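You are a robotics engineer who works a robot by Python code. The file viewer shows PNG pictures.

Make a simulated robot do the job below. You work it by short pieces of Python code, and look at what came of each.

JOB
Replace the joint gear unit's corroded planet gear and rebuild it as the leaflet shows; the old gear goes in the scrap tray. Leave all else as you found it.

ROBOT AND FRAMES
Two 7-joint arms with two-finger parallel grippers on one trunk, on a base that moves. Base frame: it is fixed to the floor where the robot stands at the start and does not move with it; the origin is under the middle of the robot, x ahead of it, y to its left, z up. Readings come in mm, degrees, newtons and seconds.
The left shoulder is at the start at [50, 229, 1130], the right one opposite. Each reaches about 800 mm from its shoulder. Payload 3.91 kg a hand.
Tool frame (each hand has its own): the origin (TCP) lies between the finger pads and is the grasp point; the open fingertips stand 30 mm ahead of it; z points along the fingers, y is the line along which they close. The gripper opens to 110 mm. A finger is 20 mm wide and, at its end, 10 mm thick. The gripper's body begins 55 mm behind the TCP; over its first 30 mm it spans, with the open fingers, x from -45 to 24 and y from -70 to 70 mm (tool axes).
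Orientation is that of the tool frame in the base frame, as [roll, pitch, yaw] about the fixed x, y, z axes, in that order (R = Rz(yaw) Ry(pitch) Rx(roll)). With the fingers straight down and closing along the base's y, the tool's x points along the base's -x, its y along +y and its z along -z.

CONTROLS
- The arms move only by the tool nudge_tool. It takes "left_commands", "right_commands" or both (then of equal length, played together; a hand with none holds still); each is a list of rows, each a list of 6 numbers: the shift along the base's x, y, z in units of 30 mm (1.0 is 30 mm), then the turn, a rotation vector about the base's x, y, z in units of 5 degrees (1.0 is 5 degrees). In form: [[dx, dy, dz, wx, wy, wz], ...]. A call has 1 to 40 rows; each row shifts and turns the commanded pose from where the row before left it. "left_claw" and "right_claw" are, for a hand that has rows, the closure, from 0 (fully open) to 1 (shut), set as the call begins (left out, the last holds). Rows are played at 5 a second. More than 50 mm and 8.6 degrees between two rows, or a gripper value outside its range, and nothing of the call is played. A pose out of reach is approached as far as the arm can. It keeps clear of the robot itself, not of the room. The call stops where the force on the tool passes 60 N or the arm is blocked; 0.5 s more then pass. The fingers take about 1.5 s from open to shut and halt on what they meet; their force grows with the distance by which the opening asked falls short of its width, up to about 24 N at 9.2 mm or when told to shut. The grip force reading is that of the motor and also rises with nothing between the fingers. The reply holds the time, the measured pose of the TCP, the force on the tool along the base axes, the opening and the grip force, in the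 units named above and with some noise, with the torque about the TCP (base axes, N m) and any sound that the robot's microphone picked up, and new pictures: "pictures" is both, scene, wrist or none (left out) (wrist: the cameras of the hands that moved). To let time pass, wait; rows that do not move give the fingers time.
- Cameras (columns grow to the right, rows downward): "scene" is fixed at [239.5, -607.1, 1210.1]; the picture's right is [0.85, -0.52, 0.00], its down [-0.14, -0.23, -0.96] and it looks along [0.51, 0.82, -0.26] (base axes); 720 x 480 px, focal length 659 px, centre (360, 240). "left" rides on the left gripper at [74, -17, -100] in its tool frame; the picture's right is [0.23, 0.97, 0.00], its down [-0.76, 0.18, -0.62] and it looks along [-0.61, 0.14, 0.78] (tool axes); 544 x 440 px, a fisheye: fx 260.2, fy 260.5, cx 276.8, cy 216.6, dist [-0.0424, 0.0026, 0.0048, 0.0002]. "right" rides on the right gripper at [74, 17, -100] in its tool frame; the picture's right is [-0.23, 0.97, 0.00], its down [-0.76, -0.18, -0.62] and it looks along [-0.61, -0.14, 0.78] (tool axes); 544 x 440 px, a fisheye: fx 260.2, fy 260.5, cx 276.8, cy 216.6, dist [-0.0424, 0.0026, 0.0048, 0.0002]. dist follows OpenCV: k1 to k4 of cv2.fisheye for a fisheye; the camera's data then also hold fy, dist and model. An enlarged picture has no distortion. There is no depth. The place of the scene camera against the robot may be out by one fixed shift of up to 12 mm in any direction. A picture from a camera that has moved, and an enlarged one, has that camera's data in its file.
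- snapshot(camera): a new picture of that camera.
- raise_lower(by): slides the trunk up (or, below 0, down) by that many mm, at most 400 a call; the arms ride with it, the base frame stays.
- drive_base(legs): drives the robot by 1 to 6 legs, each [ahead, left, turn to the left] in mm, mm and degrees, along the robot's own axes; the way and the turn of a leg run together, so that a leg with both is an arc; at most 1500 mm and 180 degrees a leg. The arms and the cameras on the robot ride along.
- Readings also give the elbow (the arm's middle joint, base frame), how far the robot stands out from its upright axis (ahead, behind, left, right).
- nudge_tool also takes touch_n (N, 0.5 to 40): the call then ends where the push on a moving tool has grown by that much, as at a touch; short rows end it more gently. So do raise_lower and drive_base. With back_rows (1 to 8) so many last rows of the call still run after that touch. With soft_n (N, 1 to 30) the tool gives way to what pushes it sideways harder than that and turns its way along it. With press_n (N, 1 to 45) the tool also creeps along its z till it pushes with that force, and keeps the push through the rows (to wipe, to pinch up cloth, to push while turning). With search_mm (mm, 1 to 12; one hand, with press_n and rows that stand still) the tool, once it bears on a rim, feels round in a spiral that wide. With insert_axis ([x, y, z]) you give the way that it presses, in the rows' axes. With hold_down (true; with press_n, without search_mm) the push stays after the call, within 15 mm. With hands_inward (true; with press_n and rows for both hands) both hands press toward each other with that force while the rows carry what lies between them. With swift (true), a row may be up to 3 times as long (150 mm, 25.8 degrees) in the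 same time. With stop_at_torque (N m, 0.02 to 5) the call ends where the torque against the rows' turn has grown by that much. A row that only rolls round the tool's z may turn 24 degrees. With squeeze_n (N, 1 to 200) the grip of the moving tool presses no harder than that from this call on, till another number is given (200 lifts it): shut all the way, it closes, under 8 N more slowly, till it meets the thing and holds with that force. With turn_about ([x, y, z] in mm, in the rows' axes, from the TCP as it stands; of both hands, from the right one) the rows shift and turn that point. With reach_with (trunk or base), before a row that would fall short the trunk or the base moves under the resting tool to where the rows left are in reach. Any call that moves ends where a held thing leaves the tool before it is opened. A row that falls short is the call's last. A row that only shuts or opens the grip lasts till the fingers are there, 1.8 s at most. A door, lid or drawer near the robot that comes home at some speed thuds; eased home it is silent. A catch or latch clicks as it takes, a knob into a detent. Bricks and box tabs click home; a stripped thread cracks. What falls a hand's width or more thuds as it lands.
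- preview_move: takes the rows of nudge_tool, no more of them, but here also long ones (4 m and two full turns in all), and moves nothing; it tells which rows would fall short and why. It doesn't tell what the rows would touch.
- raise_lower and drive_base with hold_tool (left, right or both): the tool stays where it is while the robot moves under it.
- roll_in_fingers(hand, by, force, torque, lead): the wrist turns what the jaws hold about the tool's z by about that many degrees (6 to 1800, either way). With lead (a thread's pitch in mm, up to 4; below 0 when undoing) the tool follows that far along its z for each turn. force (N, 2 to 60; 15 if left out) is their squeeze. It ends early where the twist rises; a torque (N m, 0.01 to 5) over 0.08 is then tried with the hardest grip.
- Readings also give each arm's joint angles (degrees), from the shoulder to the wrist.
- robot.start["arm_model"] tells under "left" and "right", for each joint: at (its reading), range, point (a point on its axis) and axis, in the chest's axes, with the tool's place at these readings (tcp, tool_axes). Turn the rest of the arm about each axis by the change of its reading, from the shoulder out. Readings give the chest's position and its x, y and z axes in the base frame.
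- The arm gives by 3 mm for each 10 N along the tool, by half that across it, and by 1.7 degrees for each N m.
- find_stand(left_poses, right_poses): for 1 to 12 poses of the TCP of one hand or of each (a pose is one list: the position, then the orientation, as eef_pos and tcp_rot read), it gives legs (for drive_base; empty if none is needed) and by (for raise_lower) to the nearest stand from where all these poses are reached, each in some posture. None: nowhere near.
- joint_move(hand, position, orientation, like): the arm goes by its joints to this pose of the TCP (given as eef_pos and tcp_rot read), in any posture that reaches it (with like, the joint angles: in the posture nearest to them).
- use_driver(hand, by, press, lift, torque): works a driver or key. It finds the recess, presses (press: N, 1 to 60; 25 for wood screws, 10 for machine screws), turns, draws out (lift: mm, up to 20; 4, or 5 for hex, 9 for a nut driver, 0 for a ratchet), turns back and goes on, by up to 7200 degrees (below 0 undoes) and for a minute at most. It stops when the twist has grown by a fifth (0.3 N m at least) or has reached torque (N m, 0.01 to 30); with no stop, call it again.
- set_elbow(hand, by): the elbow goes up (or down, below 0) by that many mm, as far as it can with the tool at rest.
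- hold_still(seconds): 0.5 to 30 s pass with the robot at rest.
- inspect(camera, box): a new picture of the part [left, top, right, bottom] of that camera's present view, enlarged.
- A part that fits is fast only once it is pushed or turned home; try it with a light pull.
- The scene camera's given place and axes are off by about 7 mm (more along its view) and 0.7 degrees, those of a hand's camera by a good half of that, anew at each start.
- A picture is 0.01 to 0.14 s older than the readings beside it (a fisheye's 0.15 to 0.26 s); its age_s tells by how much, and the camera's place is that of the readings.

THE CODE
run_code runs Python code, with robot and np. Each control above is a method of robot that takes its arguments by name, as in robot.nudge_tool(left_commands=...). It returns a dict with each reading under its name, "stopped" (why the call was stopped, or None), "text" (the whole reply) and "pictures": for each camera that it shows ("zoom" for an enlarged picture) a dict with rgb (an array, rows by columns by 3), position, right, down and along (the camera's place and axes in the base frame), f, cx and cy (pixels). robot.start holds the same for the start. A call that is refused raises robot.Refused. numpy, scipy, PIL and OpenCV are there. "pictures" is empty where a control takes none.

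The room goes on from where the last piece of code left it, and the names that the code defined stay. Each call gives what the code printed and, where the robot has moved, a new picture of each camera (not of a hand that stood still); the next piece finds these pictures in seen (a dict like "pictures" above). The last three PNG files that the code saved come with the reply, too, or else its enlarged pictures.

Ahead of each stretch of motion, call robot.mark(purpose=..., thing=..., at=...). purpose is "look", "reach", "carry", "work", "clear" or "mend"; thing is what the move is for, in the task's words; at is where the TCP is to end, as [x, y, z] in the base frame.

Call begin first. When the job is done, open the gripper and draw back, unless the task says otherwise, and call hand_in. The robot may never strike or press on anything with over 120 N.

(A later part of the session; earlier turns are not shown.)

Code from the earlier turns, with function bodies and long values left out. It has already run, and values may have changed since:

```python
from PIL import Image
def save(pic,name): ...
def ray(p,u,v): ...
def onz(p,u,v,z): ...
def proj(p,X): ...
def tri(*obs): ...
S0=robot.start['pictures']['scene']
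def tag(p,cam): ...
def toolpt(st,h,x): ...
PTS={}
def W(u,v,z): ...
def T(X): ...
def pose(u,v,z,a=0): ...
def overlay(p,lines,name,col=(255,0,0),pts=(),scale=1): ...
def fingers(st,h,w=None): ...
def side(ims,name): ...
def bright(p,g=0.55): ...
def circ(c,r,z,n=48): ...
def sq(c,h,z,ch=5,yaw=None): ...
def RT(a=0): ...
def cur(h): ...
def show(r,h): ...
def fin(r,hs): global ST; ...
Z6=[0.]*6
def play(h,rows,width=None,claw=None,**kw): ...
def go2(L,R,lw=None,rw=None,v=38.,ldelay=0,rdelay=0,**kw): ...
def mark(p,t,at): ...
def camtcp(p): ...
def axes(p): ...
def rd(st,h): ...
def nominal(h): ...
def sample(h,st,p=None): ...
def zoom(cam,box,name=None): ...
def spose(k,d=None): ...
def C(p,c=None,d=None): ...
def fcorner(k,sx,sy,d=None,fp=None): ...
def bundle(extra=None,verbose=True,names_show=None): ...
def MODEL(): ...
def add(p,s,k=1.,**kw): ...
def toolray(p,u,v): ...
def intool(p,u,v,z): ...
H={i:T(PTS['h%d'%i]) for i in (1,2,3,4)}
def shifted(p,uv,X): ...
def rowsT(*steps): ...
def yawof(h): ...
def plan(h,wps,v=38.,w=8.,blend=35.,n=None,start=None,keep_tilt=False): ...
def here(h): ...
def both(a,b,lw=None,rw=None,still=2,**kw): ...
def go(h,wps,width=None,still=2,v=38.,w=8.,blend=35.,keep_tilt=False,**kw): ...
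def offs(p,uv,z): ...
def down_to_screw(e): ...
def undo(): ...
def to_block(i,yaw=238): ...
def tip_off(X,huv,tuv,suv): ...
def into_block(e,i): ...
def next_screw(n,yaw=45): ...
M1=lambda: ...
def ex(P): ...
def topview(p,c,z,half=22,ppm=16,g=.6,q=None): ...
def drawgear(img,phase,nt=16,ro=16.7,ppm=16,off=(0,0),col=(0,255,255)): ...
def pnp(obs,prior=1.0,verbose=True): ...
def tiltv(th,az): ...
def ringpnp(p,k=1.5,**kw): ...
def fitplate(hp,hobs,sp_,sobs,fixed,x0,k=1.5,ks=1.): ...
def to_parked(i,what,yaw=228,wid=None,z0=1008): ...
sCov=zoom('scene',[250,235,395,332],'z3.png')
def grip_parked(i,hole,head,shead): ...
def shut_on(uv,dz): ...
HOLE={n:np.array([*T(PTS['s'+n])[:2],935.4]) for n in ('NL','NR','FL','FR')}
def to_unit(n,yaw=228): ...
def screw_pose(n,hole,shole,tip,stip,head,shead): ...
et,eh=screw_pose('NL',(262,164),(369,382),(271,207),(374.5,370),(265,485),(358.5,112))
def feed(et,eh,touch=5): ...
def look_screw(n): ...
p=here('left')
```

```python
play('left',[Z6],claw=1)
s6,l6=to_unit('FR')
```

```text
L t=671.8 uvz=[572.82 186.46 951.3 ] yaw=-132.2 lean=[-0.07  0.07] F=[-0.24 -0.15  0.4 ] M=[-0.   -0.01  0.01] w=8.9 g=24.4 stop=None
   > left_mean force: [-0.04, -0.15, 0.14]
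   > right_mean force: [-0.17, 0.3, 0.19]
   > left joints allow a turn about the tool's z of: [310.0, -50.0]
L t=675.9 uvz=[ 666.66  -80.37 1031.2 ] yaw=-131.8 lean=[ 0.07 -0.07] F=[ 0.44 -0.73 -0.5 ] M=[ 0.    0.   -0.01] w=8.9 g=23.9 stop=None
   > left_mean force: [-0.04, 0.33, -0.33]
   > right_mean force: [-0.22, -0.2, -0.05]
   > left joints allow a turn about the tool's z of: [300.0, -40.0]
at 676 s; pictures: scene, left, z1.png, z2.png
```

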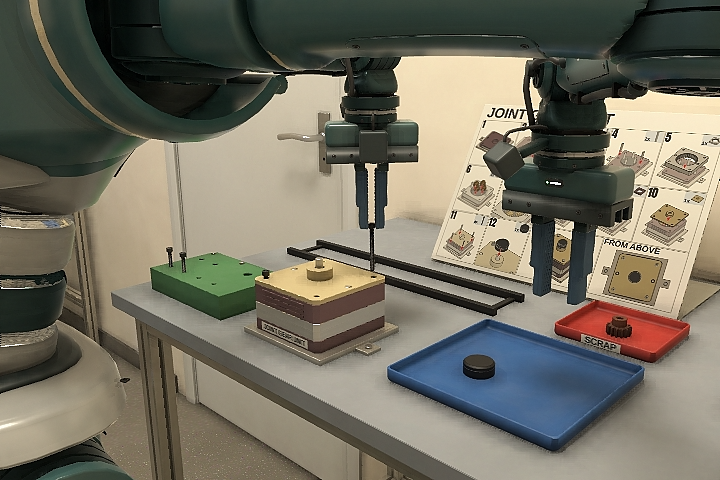

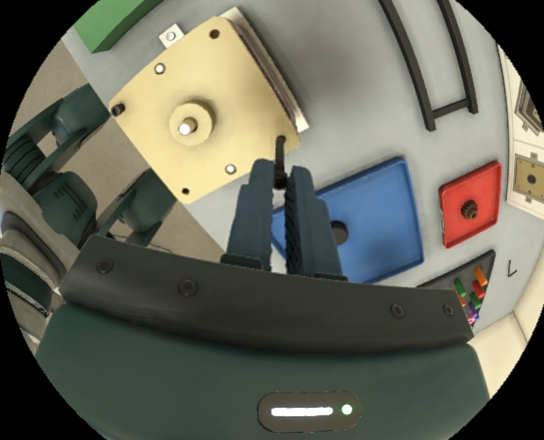

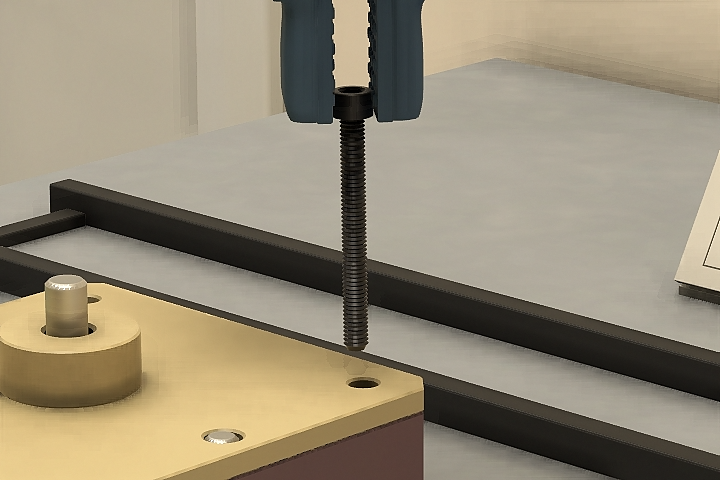

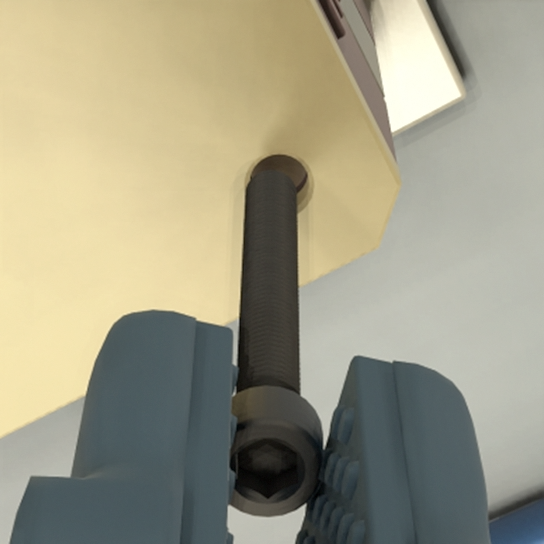

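```python
et,eh=screw_pose('FR',(280,181),(363,383),(271,192),(356,348),(270,468),(352,91))
assert np.abs(et[:2]).max()<4
feed(et*[.85,.85,1],eh-et*[.15,.15,0])
s6,l6=look_screw('FR')
```

```text
hole by scene [667.07 -82.63 935.4 ] model [667.11 -81.95 935.4 ]
shift [ 0.13  0.8  -0.3 ] tip to hole [ 0.1  -2.18 -8.22] [0.04, 0.04] head to hole [  0.4   -2.75 -70.62] [0.11, 0.11] len 62.40041399987475 TCP-head [-0.36 -0.09 24.54]
L t=681.0 uvz=[667.61 -81.94 970.3 ] yaw=-131.5 lean=[-0.07  0.07] F=[-2.69  3.25  0.7 ] M=[ 0.07  0.04 -0.02] w=8.4 g=23.8 stop=stopped in row 23 (left hand): the force on the tool changed by as much as was asked; the commanded pose now lies on the row's line, as far along as the tool got
   > left joints allow a turn about the tool's z of: [300.0, -40.0]
   > stopped in row 23 (left hand): the force on the tool changed by as much as was asked; the commanded pose now lies on the row's line, as far along as the tool got
at 681 s; pictures: scene, left, z1.png, z2.png
```

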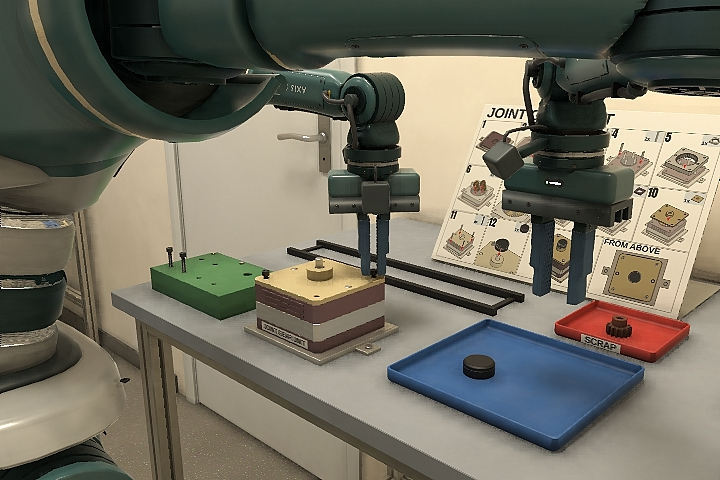

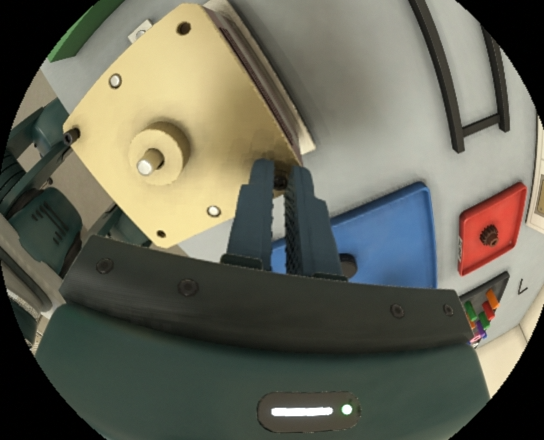

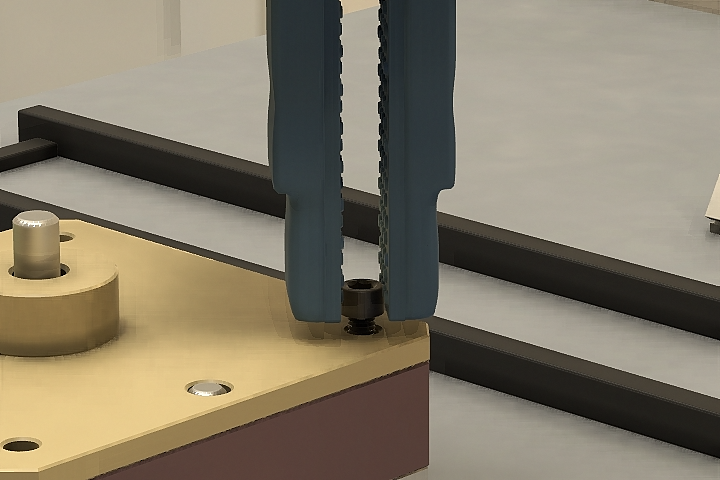

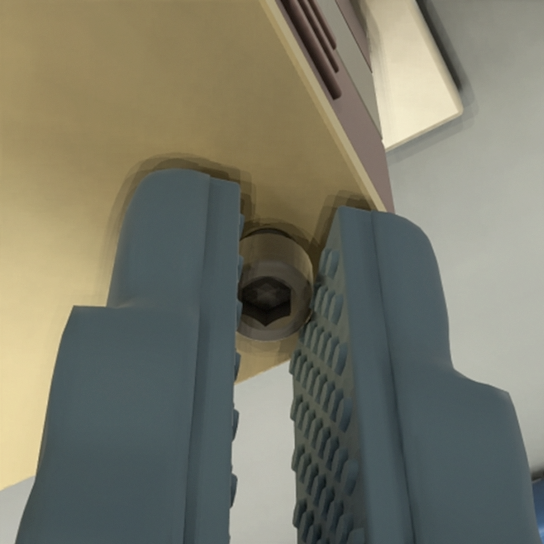

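```python
mark('work','screw',cur('left')[0]-[0,0,4])
r=fin(robot.roll_in_fingers(hand='left',by=1800,force=24,torque=0.25,lead=1.0),['left'])
s6,l6=look_screw('FR')
```

```text
L t=746.5 uvz=[666.86 -82.48 967.5 ] yaw=-52.5 lean=[0.46 0.23] F=[-0.36  0.61 -0.1 ] M=[-0.03 -0.01  0.  ] w=16.6 g=0.0 stop=None
   > left_mean force: [-0.01, 0.19, 0.02]
   > right_mean force: [0.11, 0.1, -0.08]
   > fingers rolled: 1360.0
   > strokes: 8
at 746 s; pictures: scene, left, z1.png, z2.png
```

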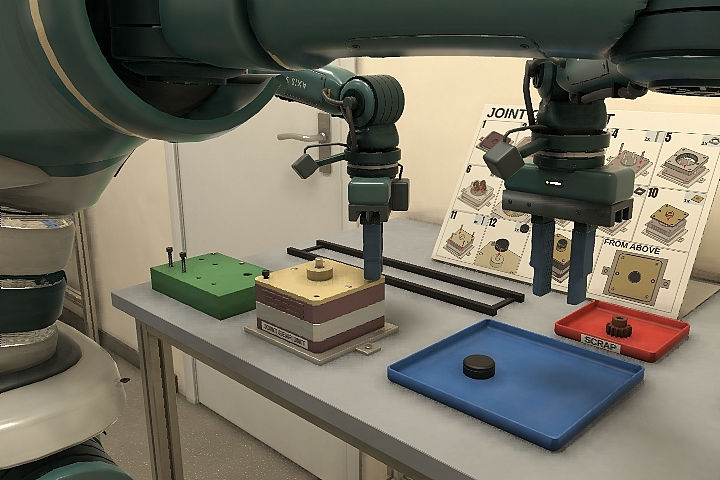

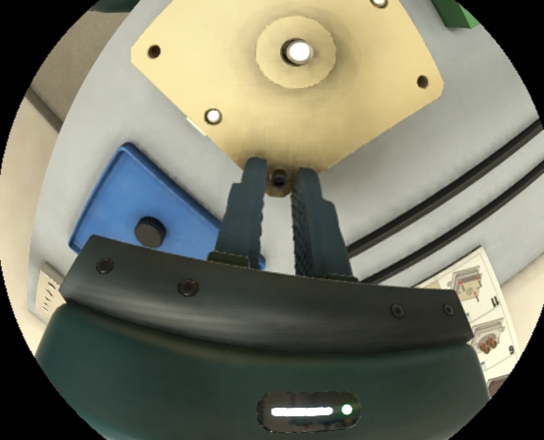

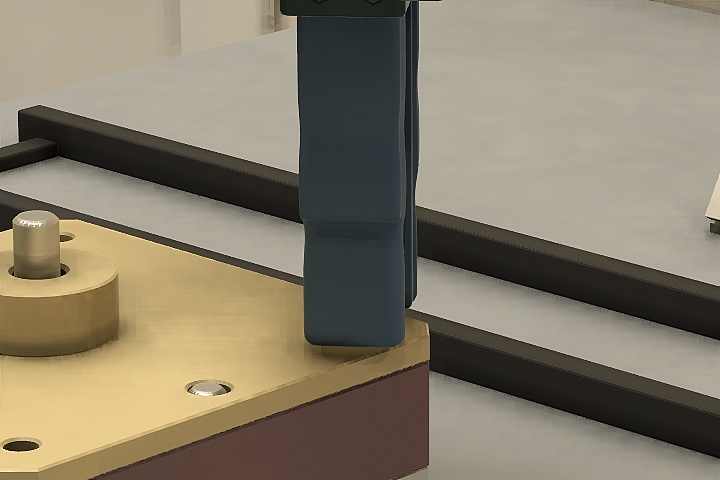

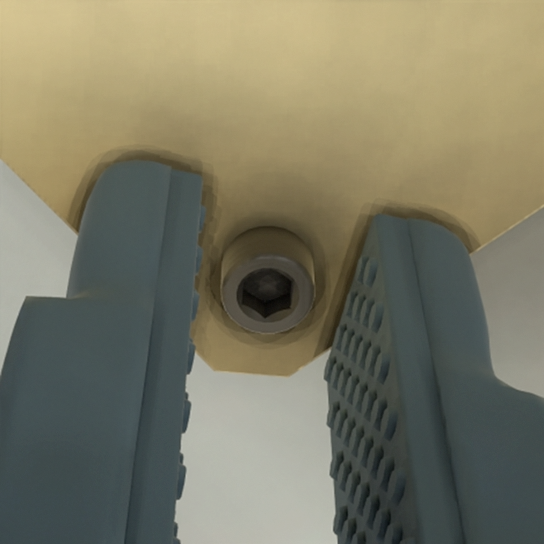

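```python
r=fin(robot.roll_in_fingers(hand='left',by=900,force=24,torque=0.25,lead=1.0),['left'])
s6,l6=look_screw('FR')
```

```text
L t=790.4 uvz=[666.73 -82.14 968.  ] yaw=-43.8 lean=[ 0.15 -0.28] F=[-0.24 -0.15 -0.4 ] M=[ 0.04 -0.01  0.  ] w=15.4 g=0.2 stop=it turns too hard, or the strokes slip, at about 0.17 N m
   > left_mean force: [0.01, 0.01, -0.27]
   > right_mean force: [0.06, -0.15, -0.11]
   > fingers rolled: 500.0
   > strokes: 5
   > stopped: it turns too hard, or the strokes slip, at about 0.17 N m
at 790 s; pictures: scene, left, z1.png, z2.png
```

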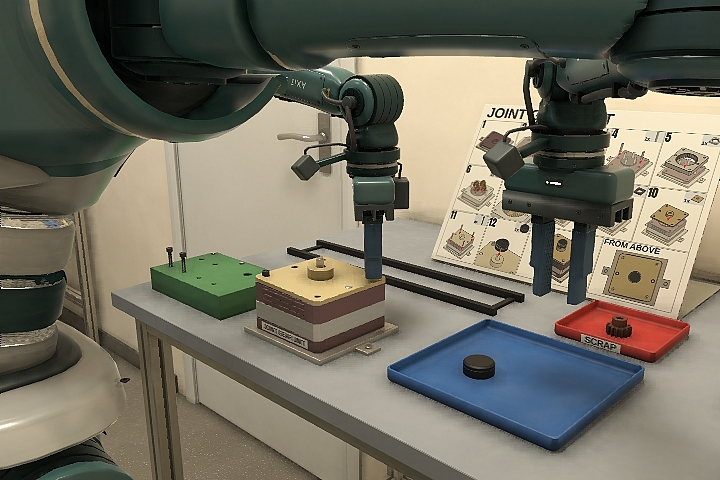

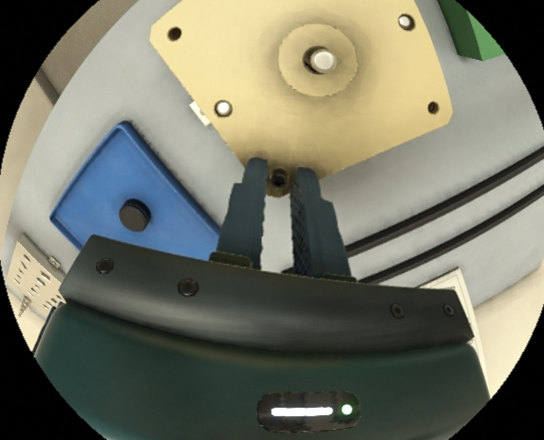

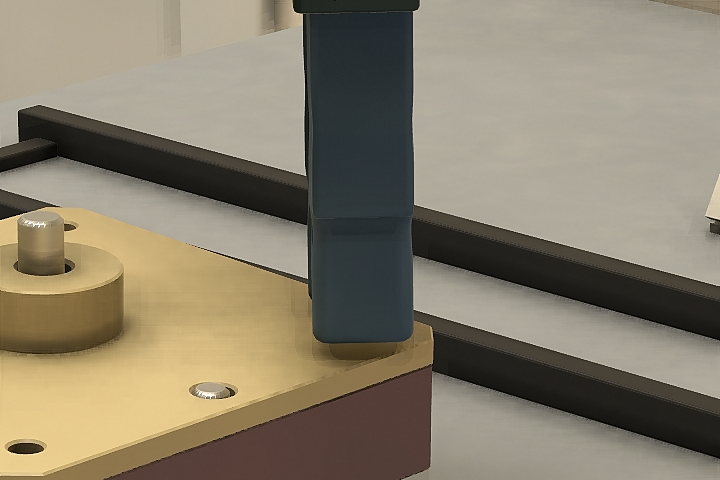

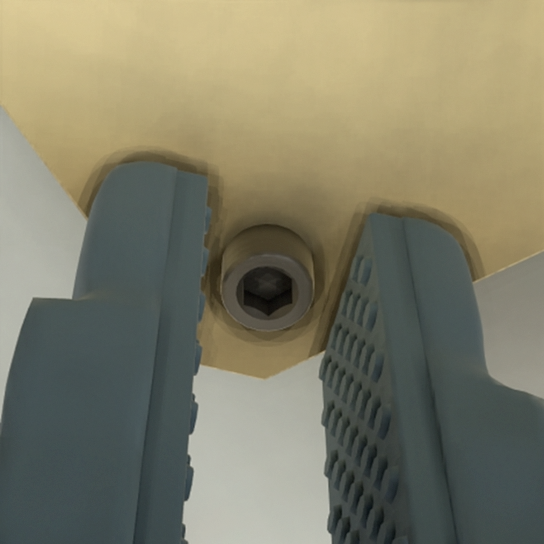

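```python
s8=zoom('scene',[250,235,395,332])
Image.fromarray(np.vstack([s8['rgb'][60:400],sCov['rgb'][60:400]])).save('z1.png')
zoom('right',[470,10,540,150],'z2.png');l9=zoom('left',[150,0,450,200],'z3.png')
```

```text
at 790 s; pictures: z1.png, z2.png, z3.png
```

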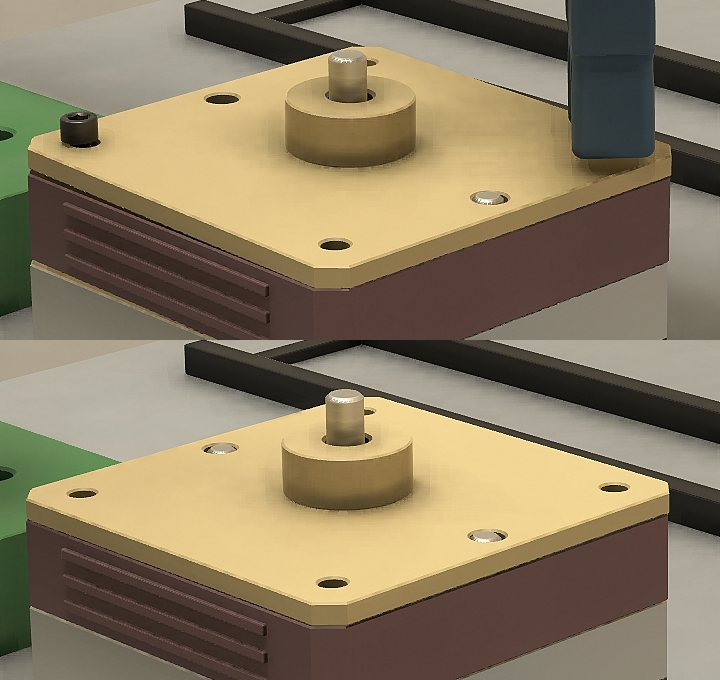

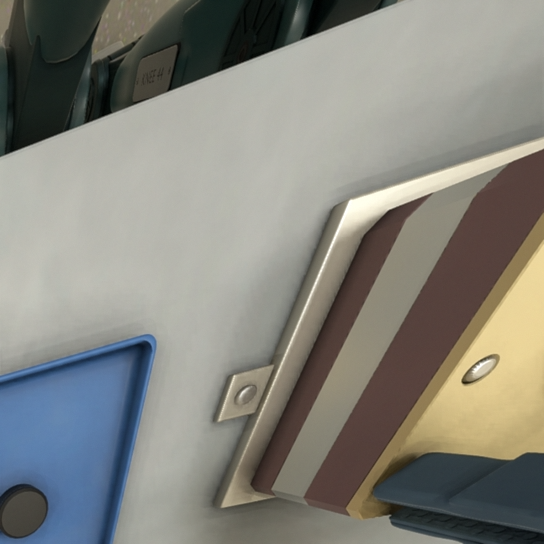

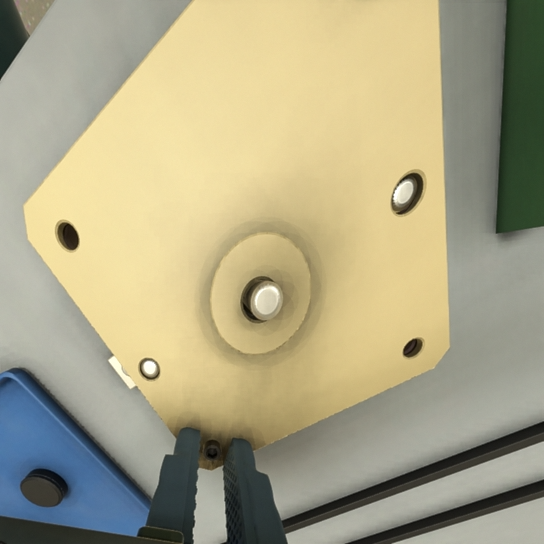

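```python
p=here('left');h=HOLE['NL']
mark('reach','screw',W(h[0],h[1],970.7))
go('left',[(p[0],p[1],1005,-35),(h[0],h[1],1005,125),(h[0],h[1],984,140)],blend=15,still=3,width=20)
s6=zoom('scene',[215,225,335,305],'z1.png');l6=zoom('left',[230,125,330,225],'z2.png');l9=zoom('left',[120,20,430,290],'z3.png')
```

```text
L t=796.0 uvz=[569.63  16.59 984.8 ] yaw=139.6 lean=[-0.21 -0.09] F=[-0.    0.41  0.3 ] M=[-0.01 -0.01  0.02] w=20.3 g=0.0 stop=None
   > left_mean force: [0.08, 0.15, 0.04]
   > right_mean force: [0.34, -0.2, -0.08]
   > left joints allow a turn about the tool's z of: [230.0, -110.0]
at 796 s; pictures: scene, left, z1.png, z2.png, z3.png
```

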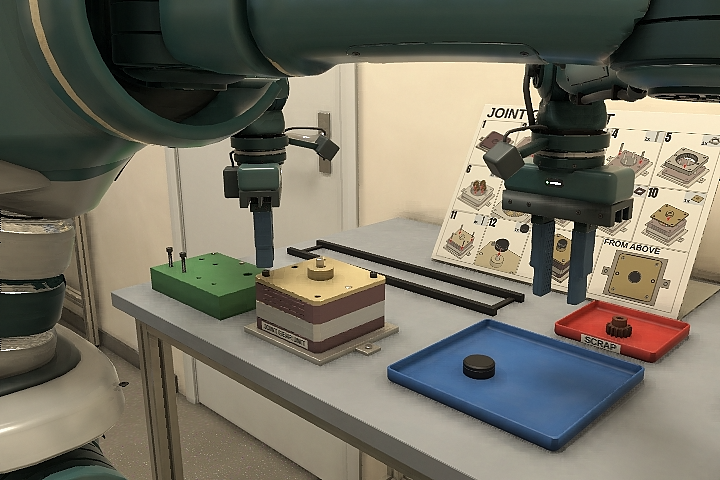

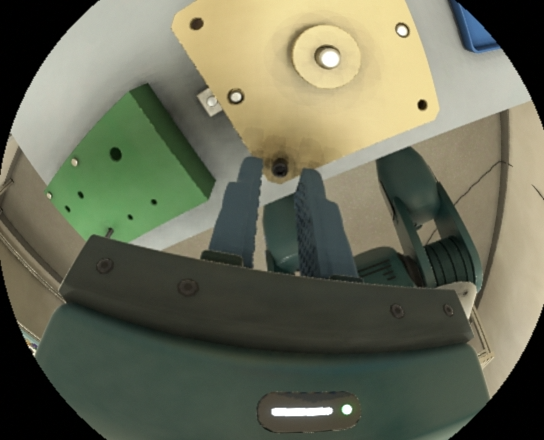

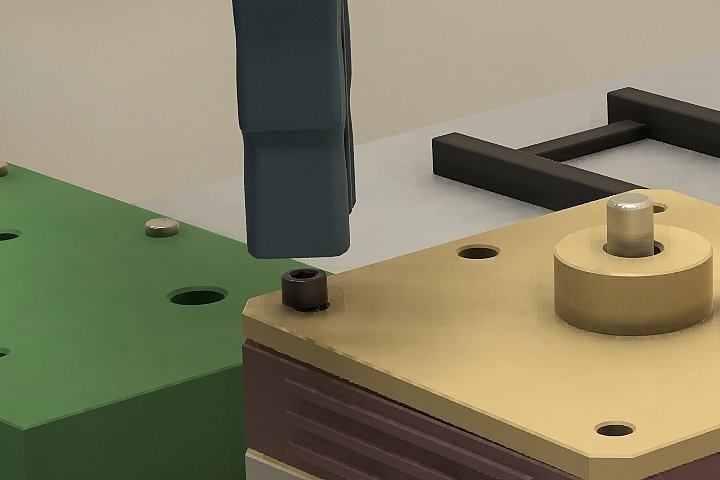

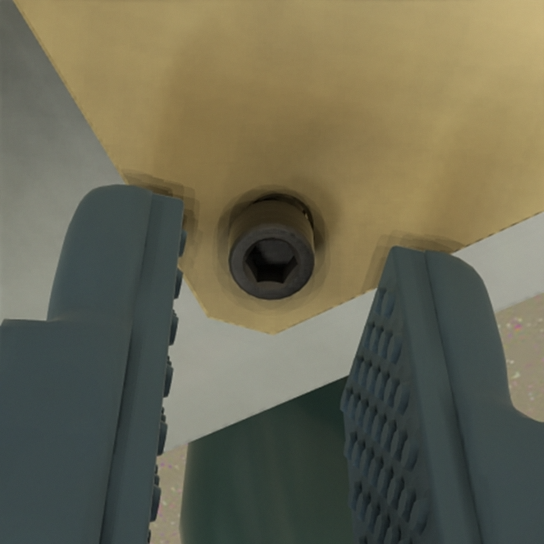

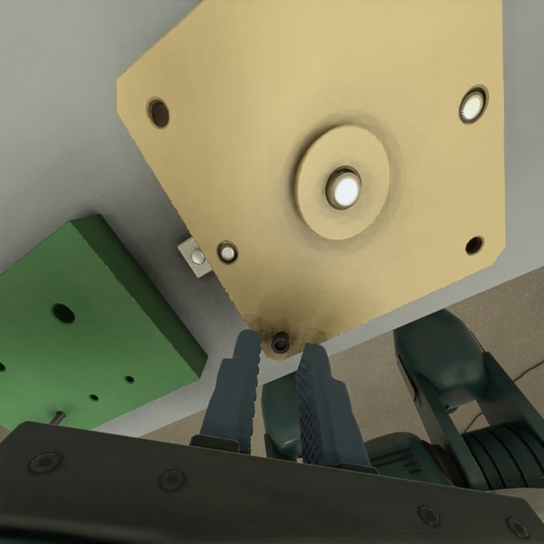

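```python
X,res=tri((C(l6),271,262),(C(s6),304,275));me=T(spose(l6['smp'])[0]);d=T(X)+[0,0,25]-me;print(T(X),res,me,d)
play('left',rowsT((d[0],d[1],d[2]*.6,2),(0,0,d[2]*.4,3)),touch_n=3)
s6,l6=look_screw('NL')
```

```text
[569.57  16.43 945.16] [0.34, 0.34] [569.6   17.03 984.36] [ -0.03  -0.6  -14.2 ]
L t=797.4 uvz=[570.09  15.13 969.1 ] yaw=139.6 lean=[-0.21 -0.09] F=[ 0.34  0.12 -0.2 ] M=[0.   0.02 0.04] w=20.3 g=0.1 stop=None
   > left joints allow a turn about the tool's z of: [230.0, -110.0]
at 797 s; pictures: scene, left, z1.png, z2.png
```

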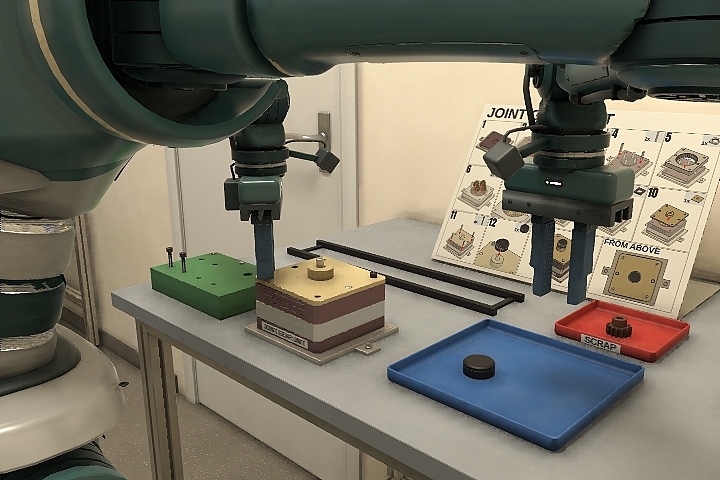

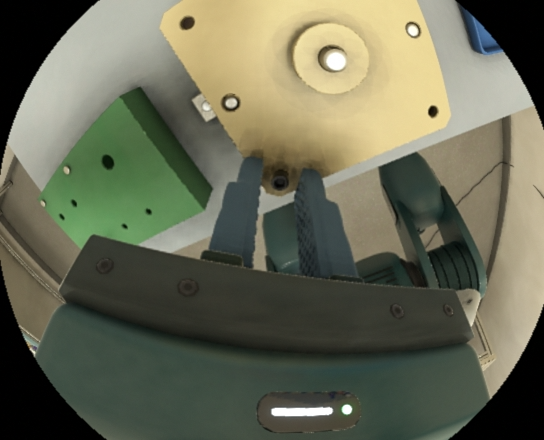

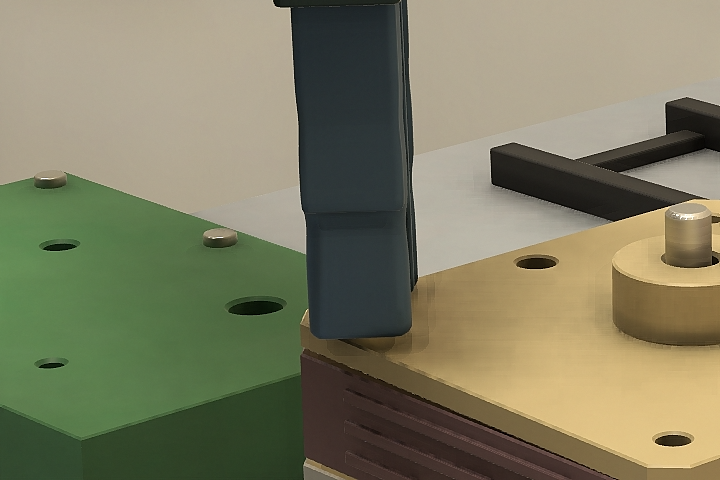

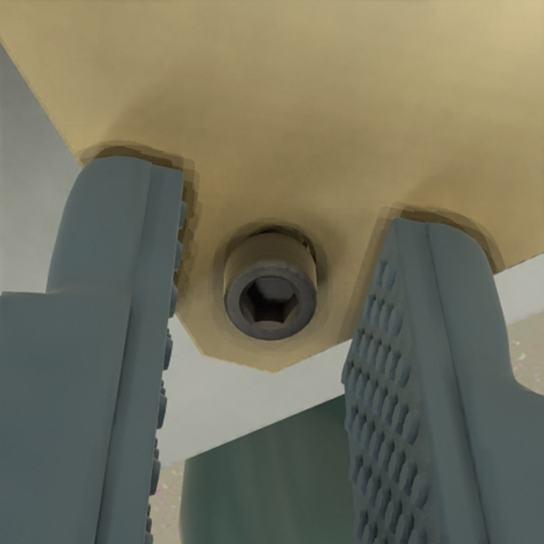

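```python
mark('work','screw',cur('left')[0]-[0,0,4])
r=fin(robot.roll_in_fingers(hand='left',by=1800,force=24,lead=1.0),['left'])
s8=zoom('scene',[250,235,395,332])
Image.fromarray(np.vstack([s8['rgb'][60:420],sCov['rgb'][60:420]])).save('z1.png')
l6=zoom('left',[230,130,330,230],'z2.png')
```

```text
L t=862.0 uvz=[569.29  16.88 968.  ] yaw=-70.6 lean=[-0.5  -0.07] F=[ 0.05 -0.63  0.4 ] M=[-0.05  0.01  0.02] w=16.4 g=0.1 stop=None
   > left_mean force: [0.14, 0.08, 0.11]
   > right_mean force: [0.08, -0.08, 0.15]
   > fingers rolled: 1290.0
   > strokes: 8
at 862 s; pictures: scene, left, z1.png, z2.png
```

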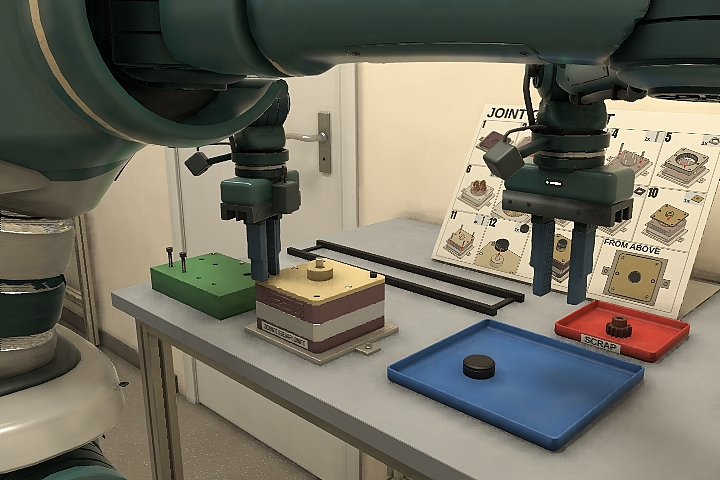

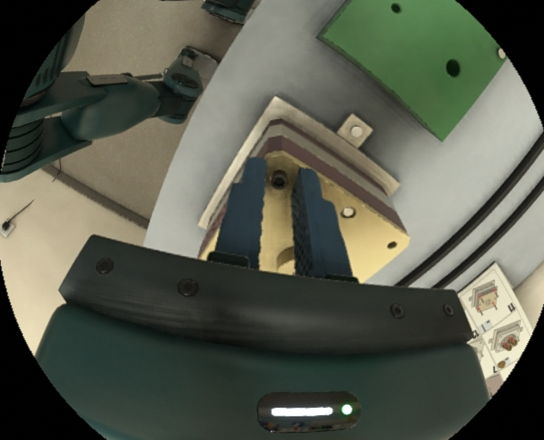

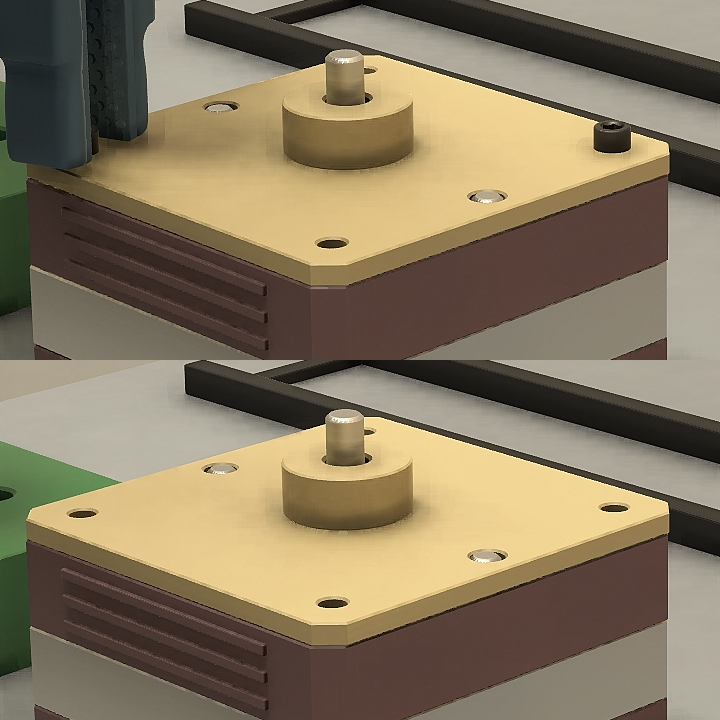

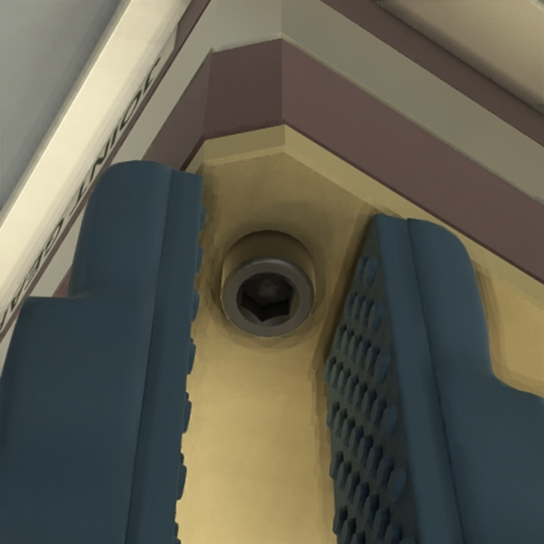

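```python
r=fin(robot.roll_in_fingers(hand='left',by=900,force=24,torque=0.25,lead=1.0),['left'])
s8=zoom('scene',[250,235,395,332])
Image.fromarray(np.vstack([s8['rgb'][60:420],sCov['rgb'][60:420]])).save('z1.png')
l6=zoom('left',[230,130,330,230],'z2.png')
```

```text
L t=893.1 uvz=[569.44  16.63 967.7 ] yaw=-57.6 lean=[-0.41  0.09] F=[ 0.8 -0.1 -0.5] M=[0.02 0.03 0.  ] w=15.6 g=0.0 stop=it turns too hard, or the strokes slip, at about 0.14 N m
   > left_mean force: [0.17, -0.07, -0.07]
   > right_mean force: [0.1, -0.01, 0.13]
   > fingers rolled: 320.0
   > strokes: 4
   > stopped: it turns too hard, or the strokes slip, at about 0.14 N m
at 893 s; pictures: scene, left, z1.png, z2.png
```

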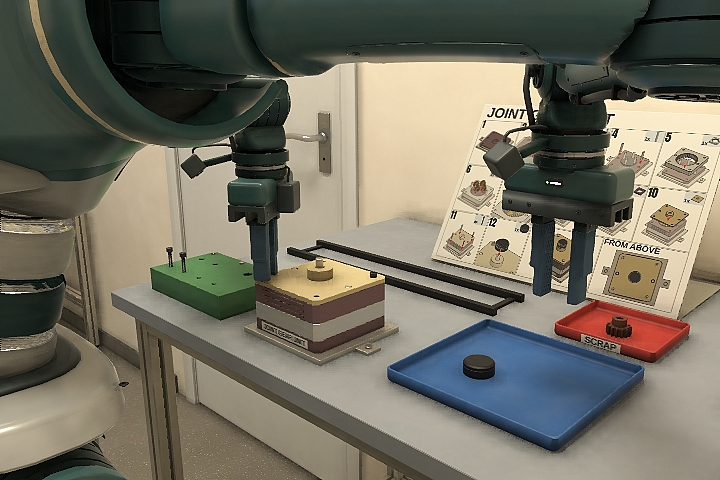

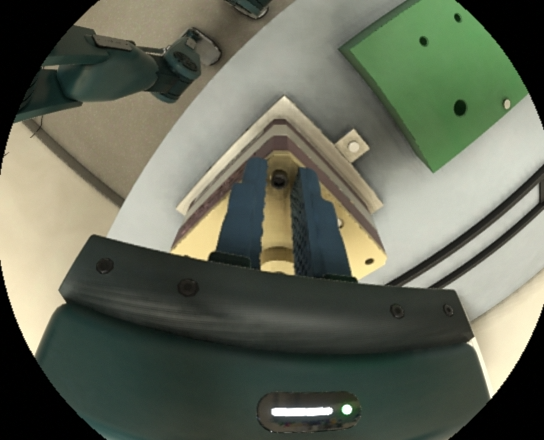

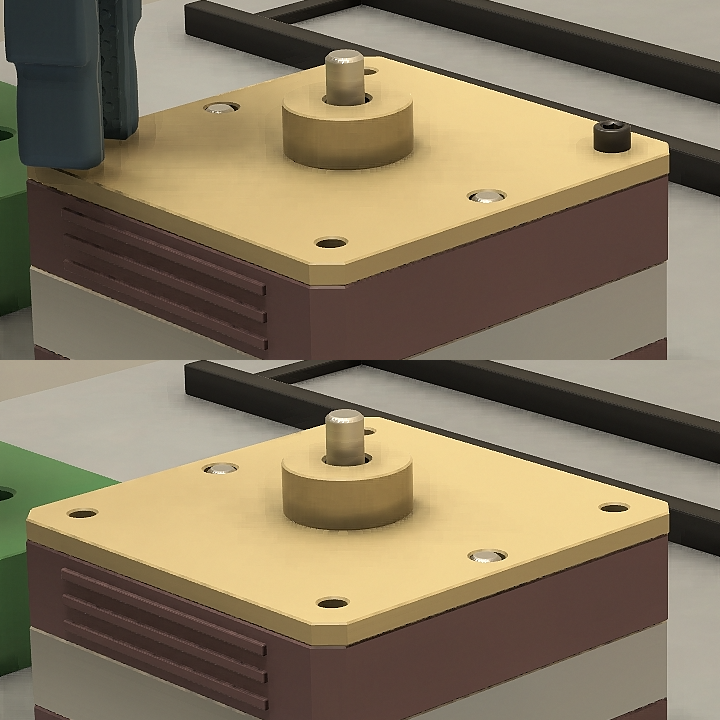

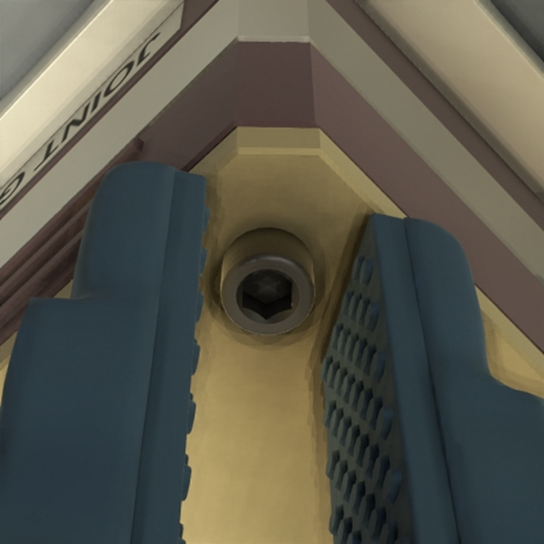

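```python
def to_parked(i,yaw=226,z0=1005):
    p=here('left');h=H[i];a=yawof('left')
    mark('reach','screw',W(h[0],h[1],951.5))
    go('left',[(p[0],p[1],z0,a+np.sign(yaw-a)*min(20,abs(yaw-a)/2)),(h[0],h[1],z0,yaw-np.sign(yaw-a)*min(20,abs(yaw-a)/2)),(h[0],h[1],968,yaw)],blend=15,v=30,w=8.4,still=3,width=20)
    c=proj(C(S0),PTS['h%d'%i]+[0,0,35])[0]
    return zoom('scene',[c[0]-60,c[1]-40,c[0]+60,c[1]+40],'z1.png'),zoom('left',[240,125,320,205],'z2.png')
print(yawof('left'))
s6,l6=to_parked(3)
```

```text
-57.599999999999994
L t=901.0 uvz=[573.6 224.3 967.7] yaw=-134.1 lean=[-0.07  0.07] F=[-0.82  0.41 -1.1 ] M=[ 0.   -0.02  0.02] w=19.6 g=0.0 stop=None
   > left_mean force: [0.15, 0.07, -0.43]
   > right_mean force: [-0.06, 0.28, 0.0]
   > left joints allow a turn about the tool's z of: [290.0, -60.0]
at 901 s; pictures: scene, left, z1.png, z2.png
```

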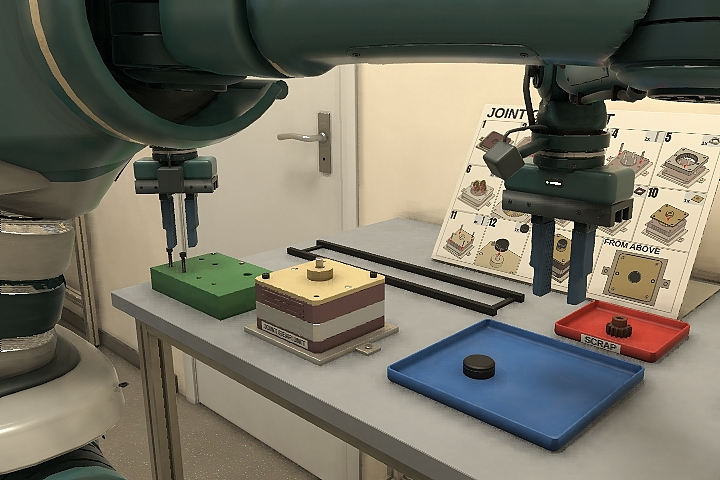

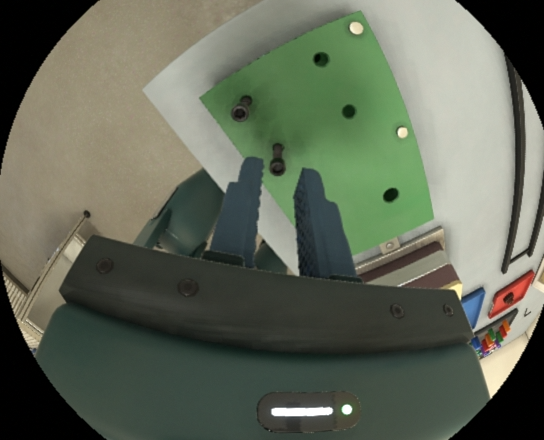

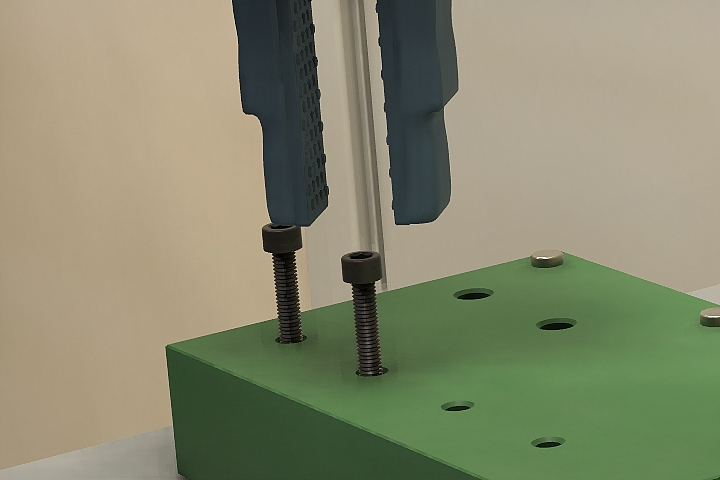

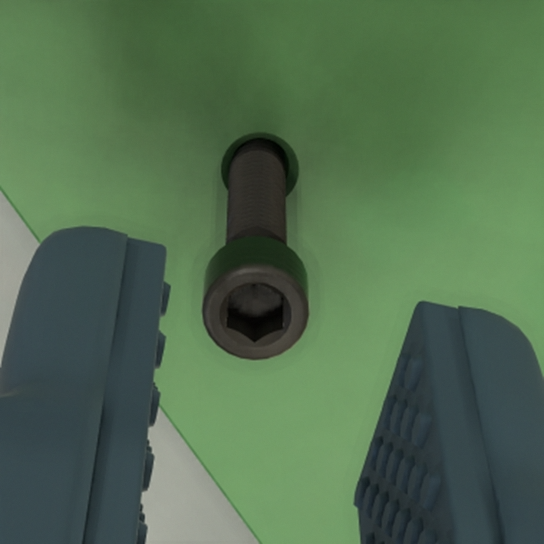

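```python
s6,l6=grip_parked(3,(260,168),(255.5,311),(361,256))
```

```text
head [572.68 226.6  926.48] [0.19, 0.19] me [573.36 225.89 967.32] move [ -0.68   0.7  -15.84]
L t=902.5 uvz=[571.97 226.87 951.3 ] yaw=-134.2 lean=[-0.07 -0.07] F=[-0.41 -0.   -0.3 ] M=[-0.01 -0.05  0.  ] w=19.6 g=0.0 stop=None
   > left joints allow a turn about the tool's z of: [290.0, -60.0]
at 903 s; pictures: scene, left, z1.png, z2.png
```

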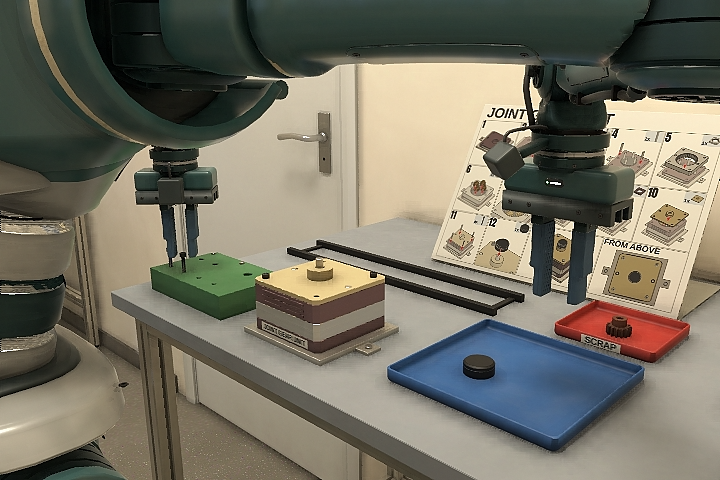

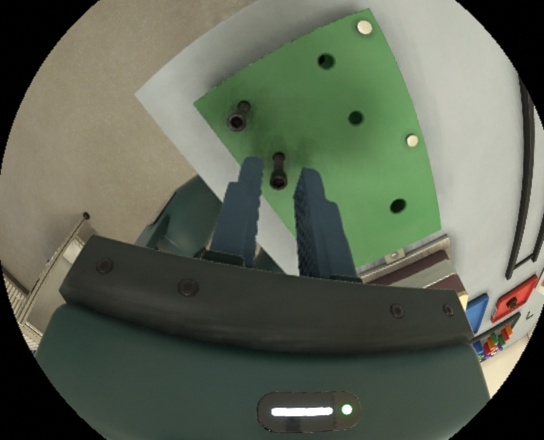

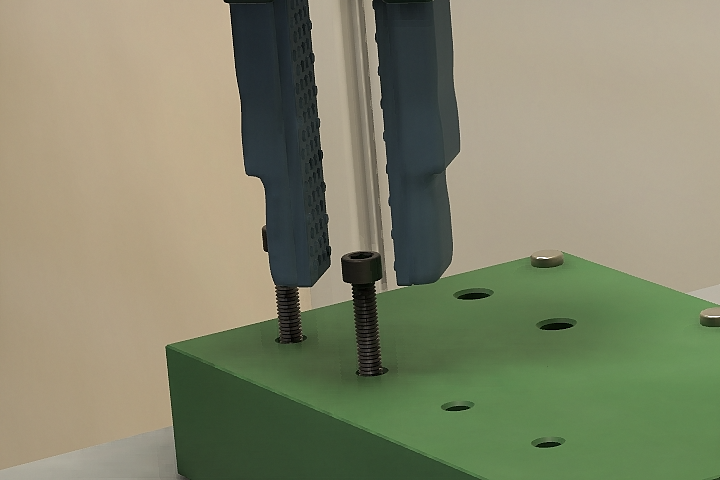

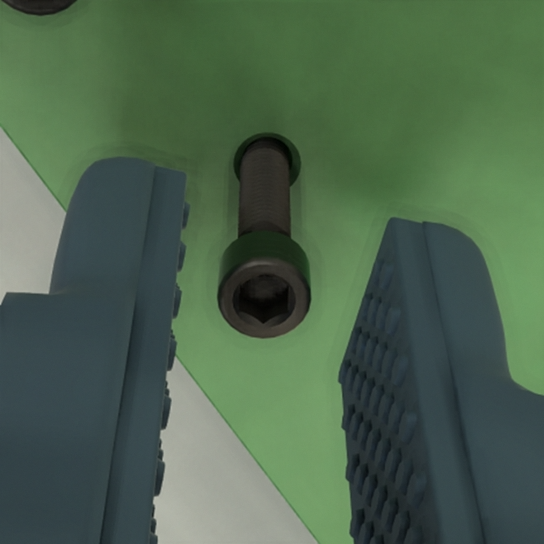

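```python
play('left',[Z6],claw=1)
s6,l6=to_unit('NR',yaw=224)
```

```text
L t=903.3 uvz=[571.97 226.87 951.3 ] yaw=-134.2 lean=[-0.07 -0.07] F=[-0.15 -0.58 -0.3 ] M=[-0.01  0.01  0.01] w=8.6 g=23.9 stop=None
   > left_mean force: [0.25, 0.07, 0.18]
   > right_mean force: [-0.04, 0.25, 0.13]
   > left joints allow a turn about the tool's z of: [290.0, -60.0]
L t=907.6 uvz=[ 569.24  -84.21 1029.2 ] yaw=-135.6 lean=[-0.21 -0.07] F=[-0.12  0.75  0.8 ] M=[ 0.03 -0.01 -0.04] w=8.6 g=24.5 stop=None
   > left_mean force: [-0.03, -0.15, -0.2]
   > right_mean force: [-0.21, -0.11, 0.08]
   > left joints allow a turn about the tool's z of: [320.0, -20.0]
at 908 s; pictures: scene, left, z1.png, z2.png
```

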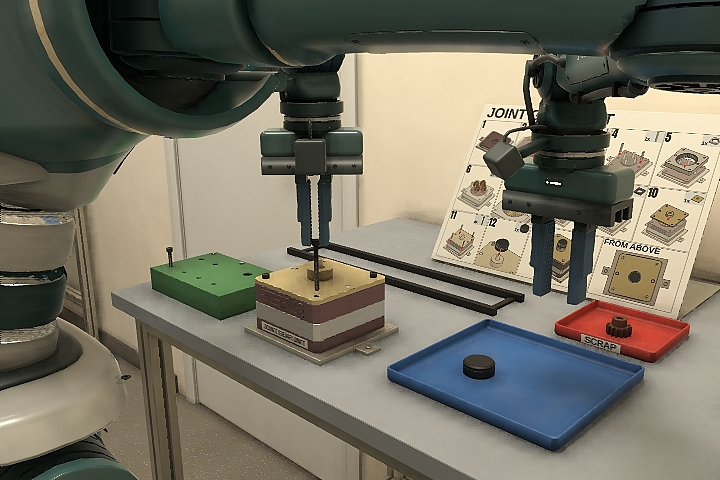

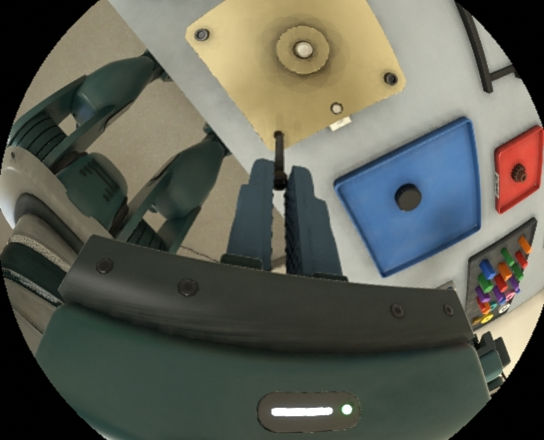

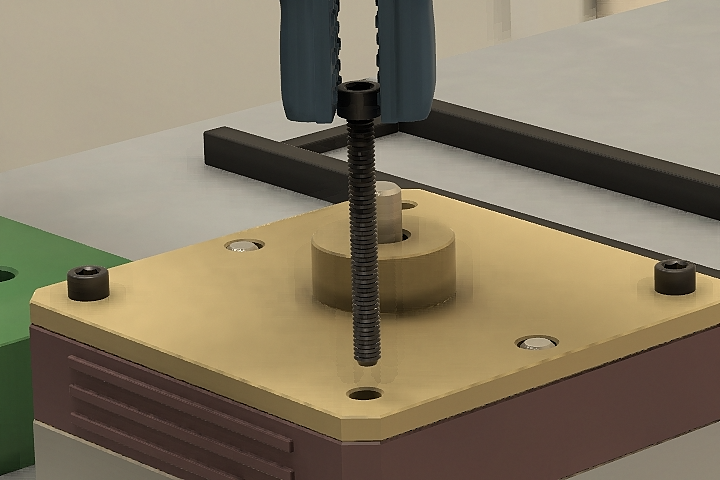

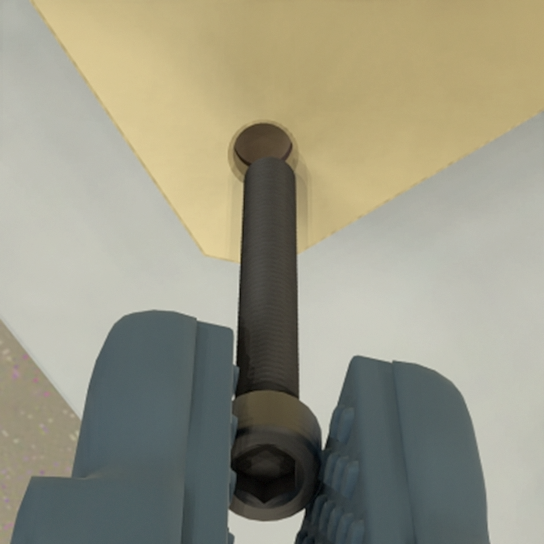

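```python
et,eh=screw_pose('NR',(262,151),(365,394),(270,179),(367.5,362),(268,474),(358.5,87))
assert np.abs(et[:2]).max()<4
feed(et*[.85,.85,1],eh-et*[.15,.15,0])
s6,l6=look_screw('NR')
```

```text
hole by scene [569.24 -82.35 935.4 ] model [569.39 -82.06 935.4 ]
shift [ 0.38  0.13 -0.12] tip to hole [-0.43  0.83 -7.48] [0.11, 0.11] head to hole [  0.75   1.9  -69.78] [0.1, 0.1] len 62.327748353684285 TCP-head [ 0.31  0.12 24.39]
L t=912.6 uvz=[569.09 -81.5  970.9 ] yaw=-135.9 lean=[-0.14  0.14] F=[-2.16  2.08 -0.1 ] M=[ 0.05  0.07 -0.01] w=8.5 g=24.2 stop=stopped in row 22 (left hand): the force on the tool changed by as much as was asked; the commanded pose now lies on the row's line, as far along as the tool got
   > left joints allow a turn about the tool's z of: [320.0, -30.0]
   > stopped in row 22 (left hand): the force on the tool changed by as much as was asked; the commanded pose now lies on the row's line, as far along as the tool got
at 913 s; pictures: scene, left, z1.png, z2.png
```

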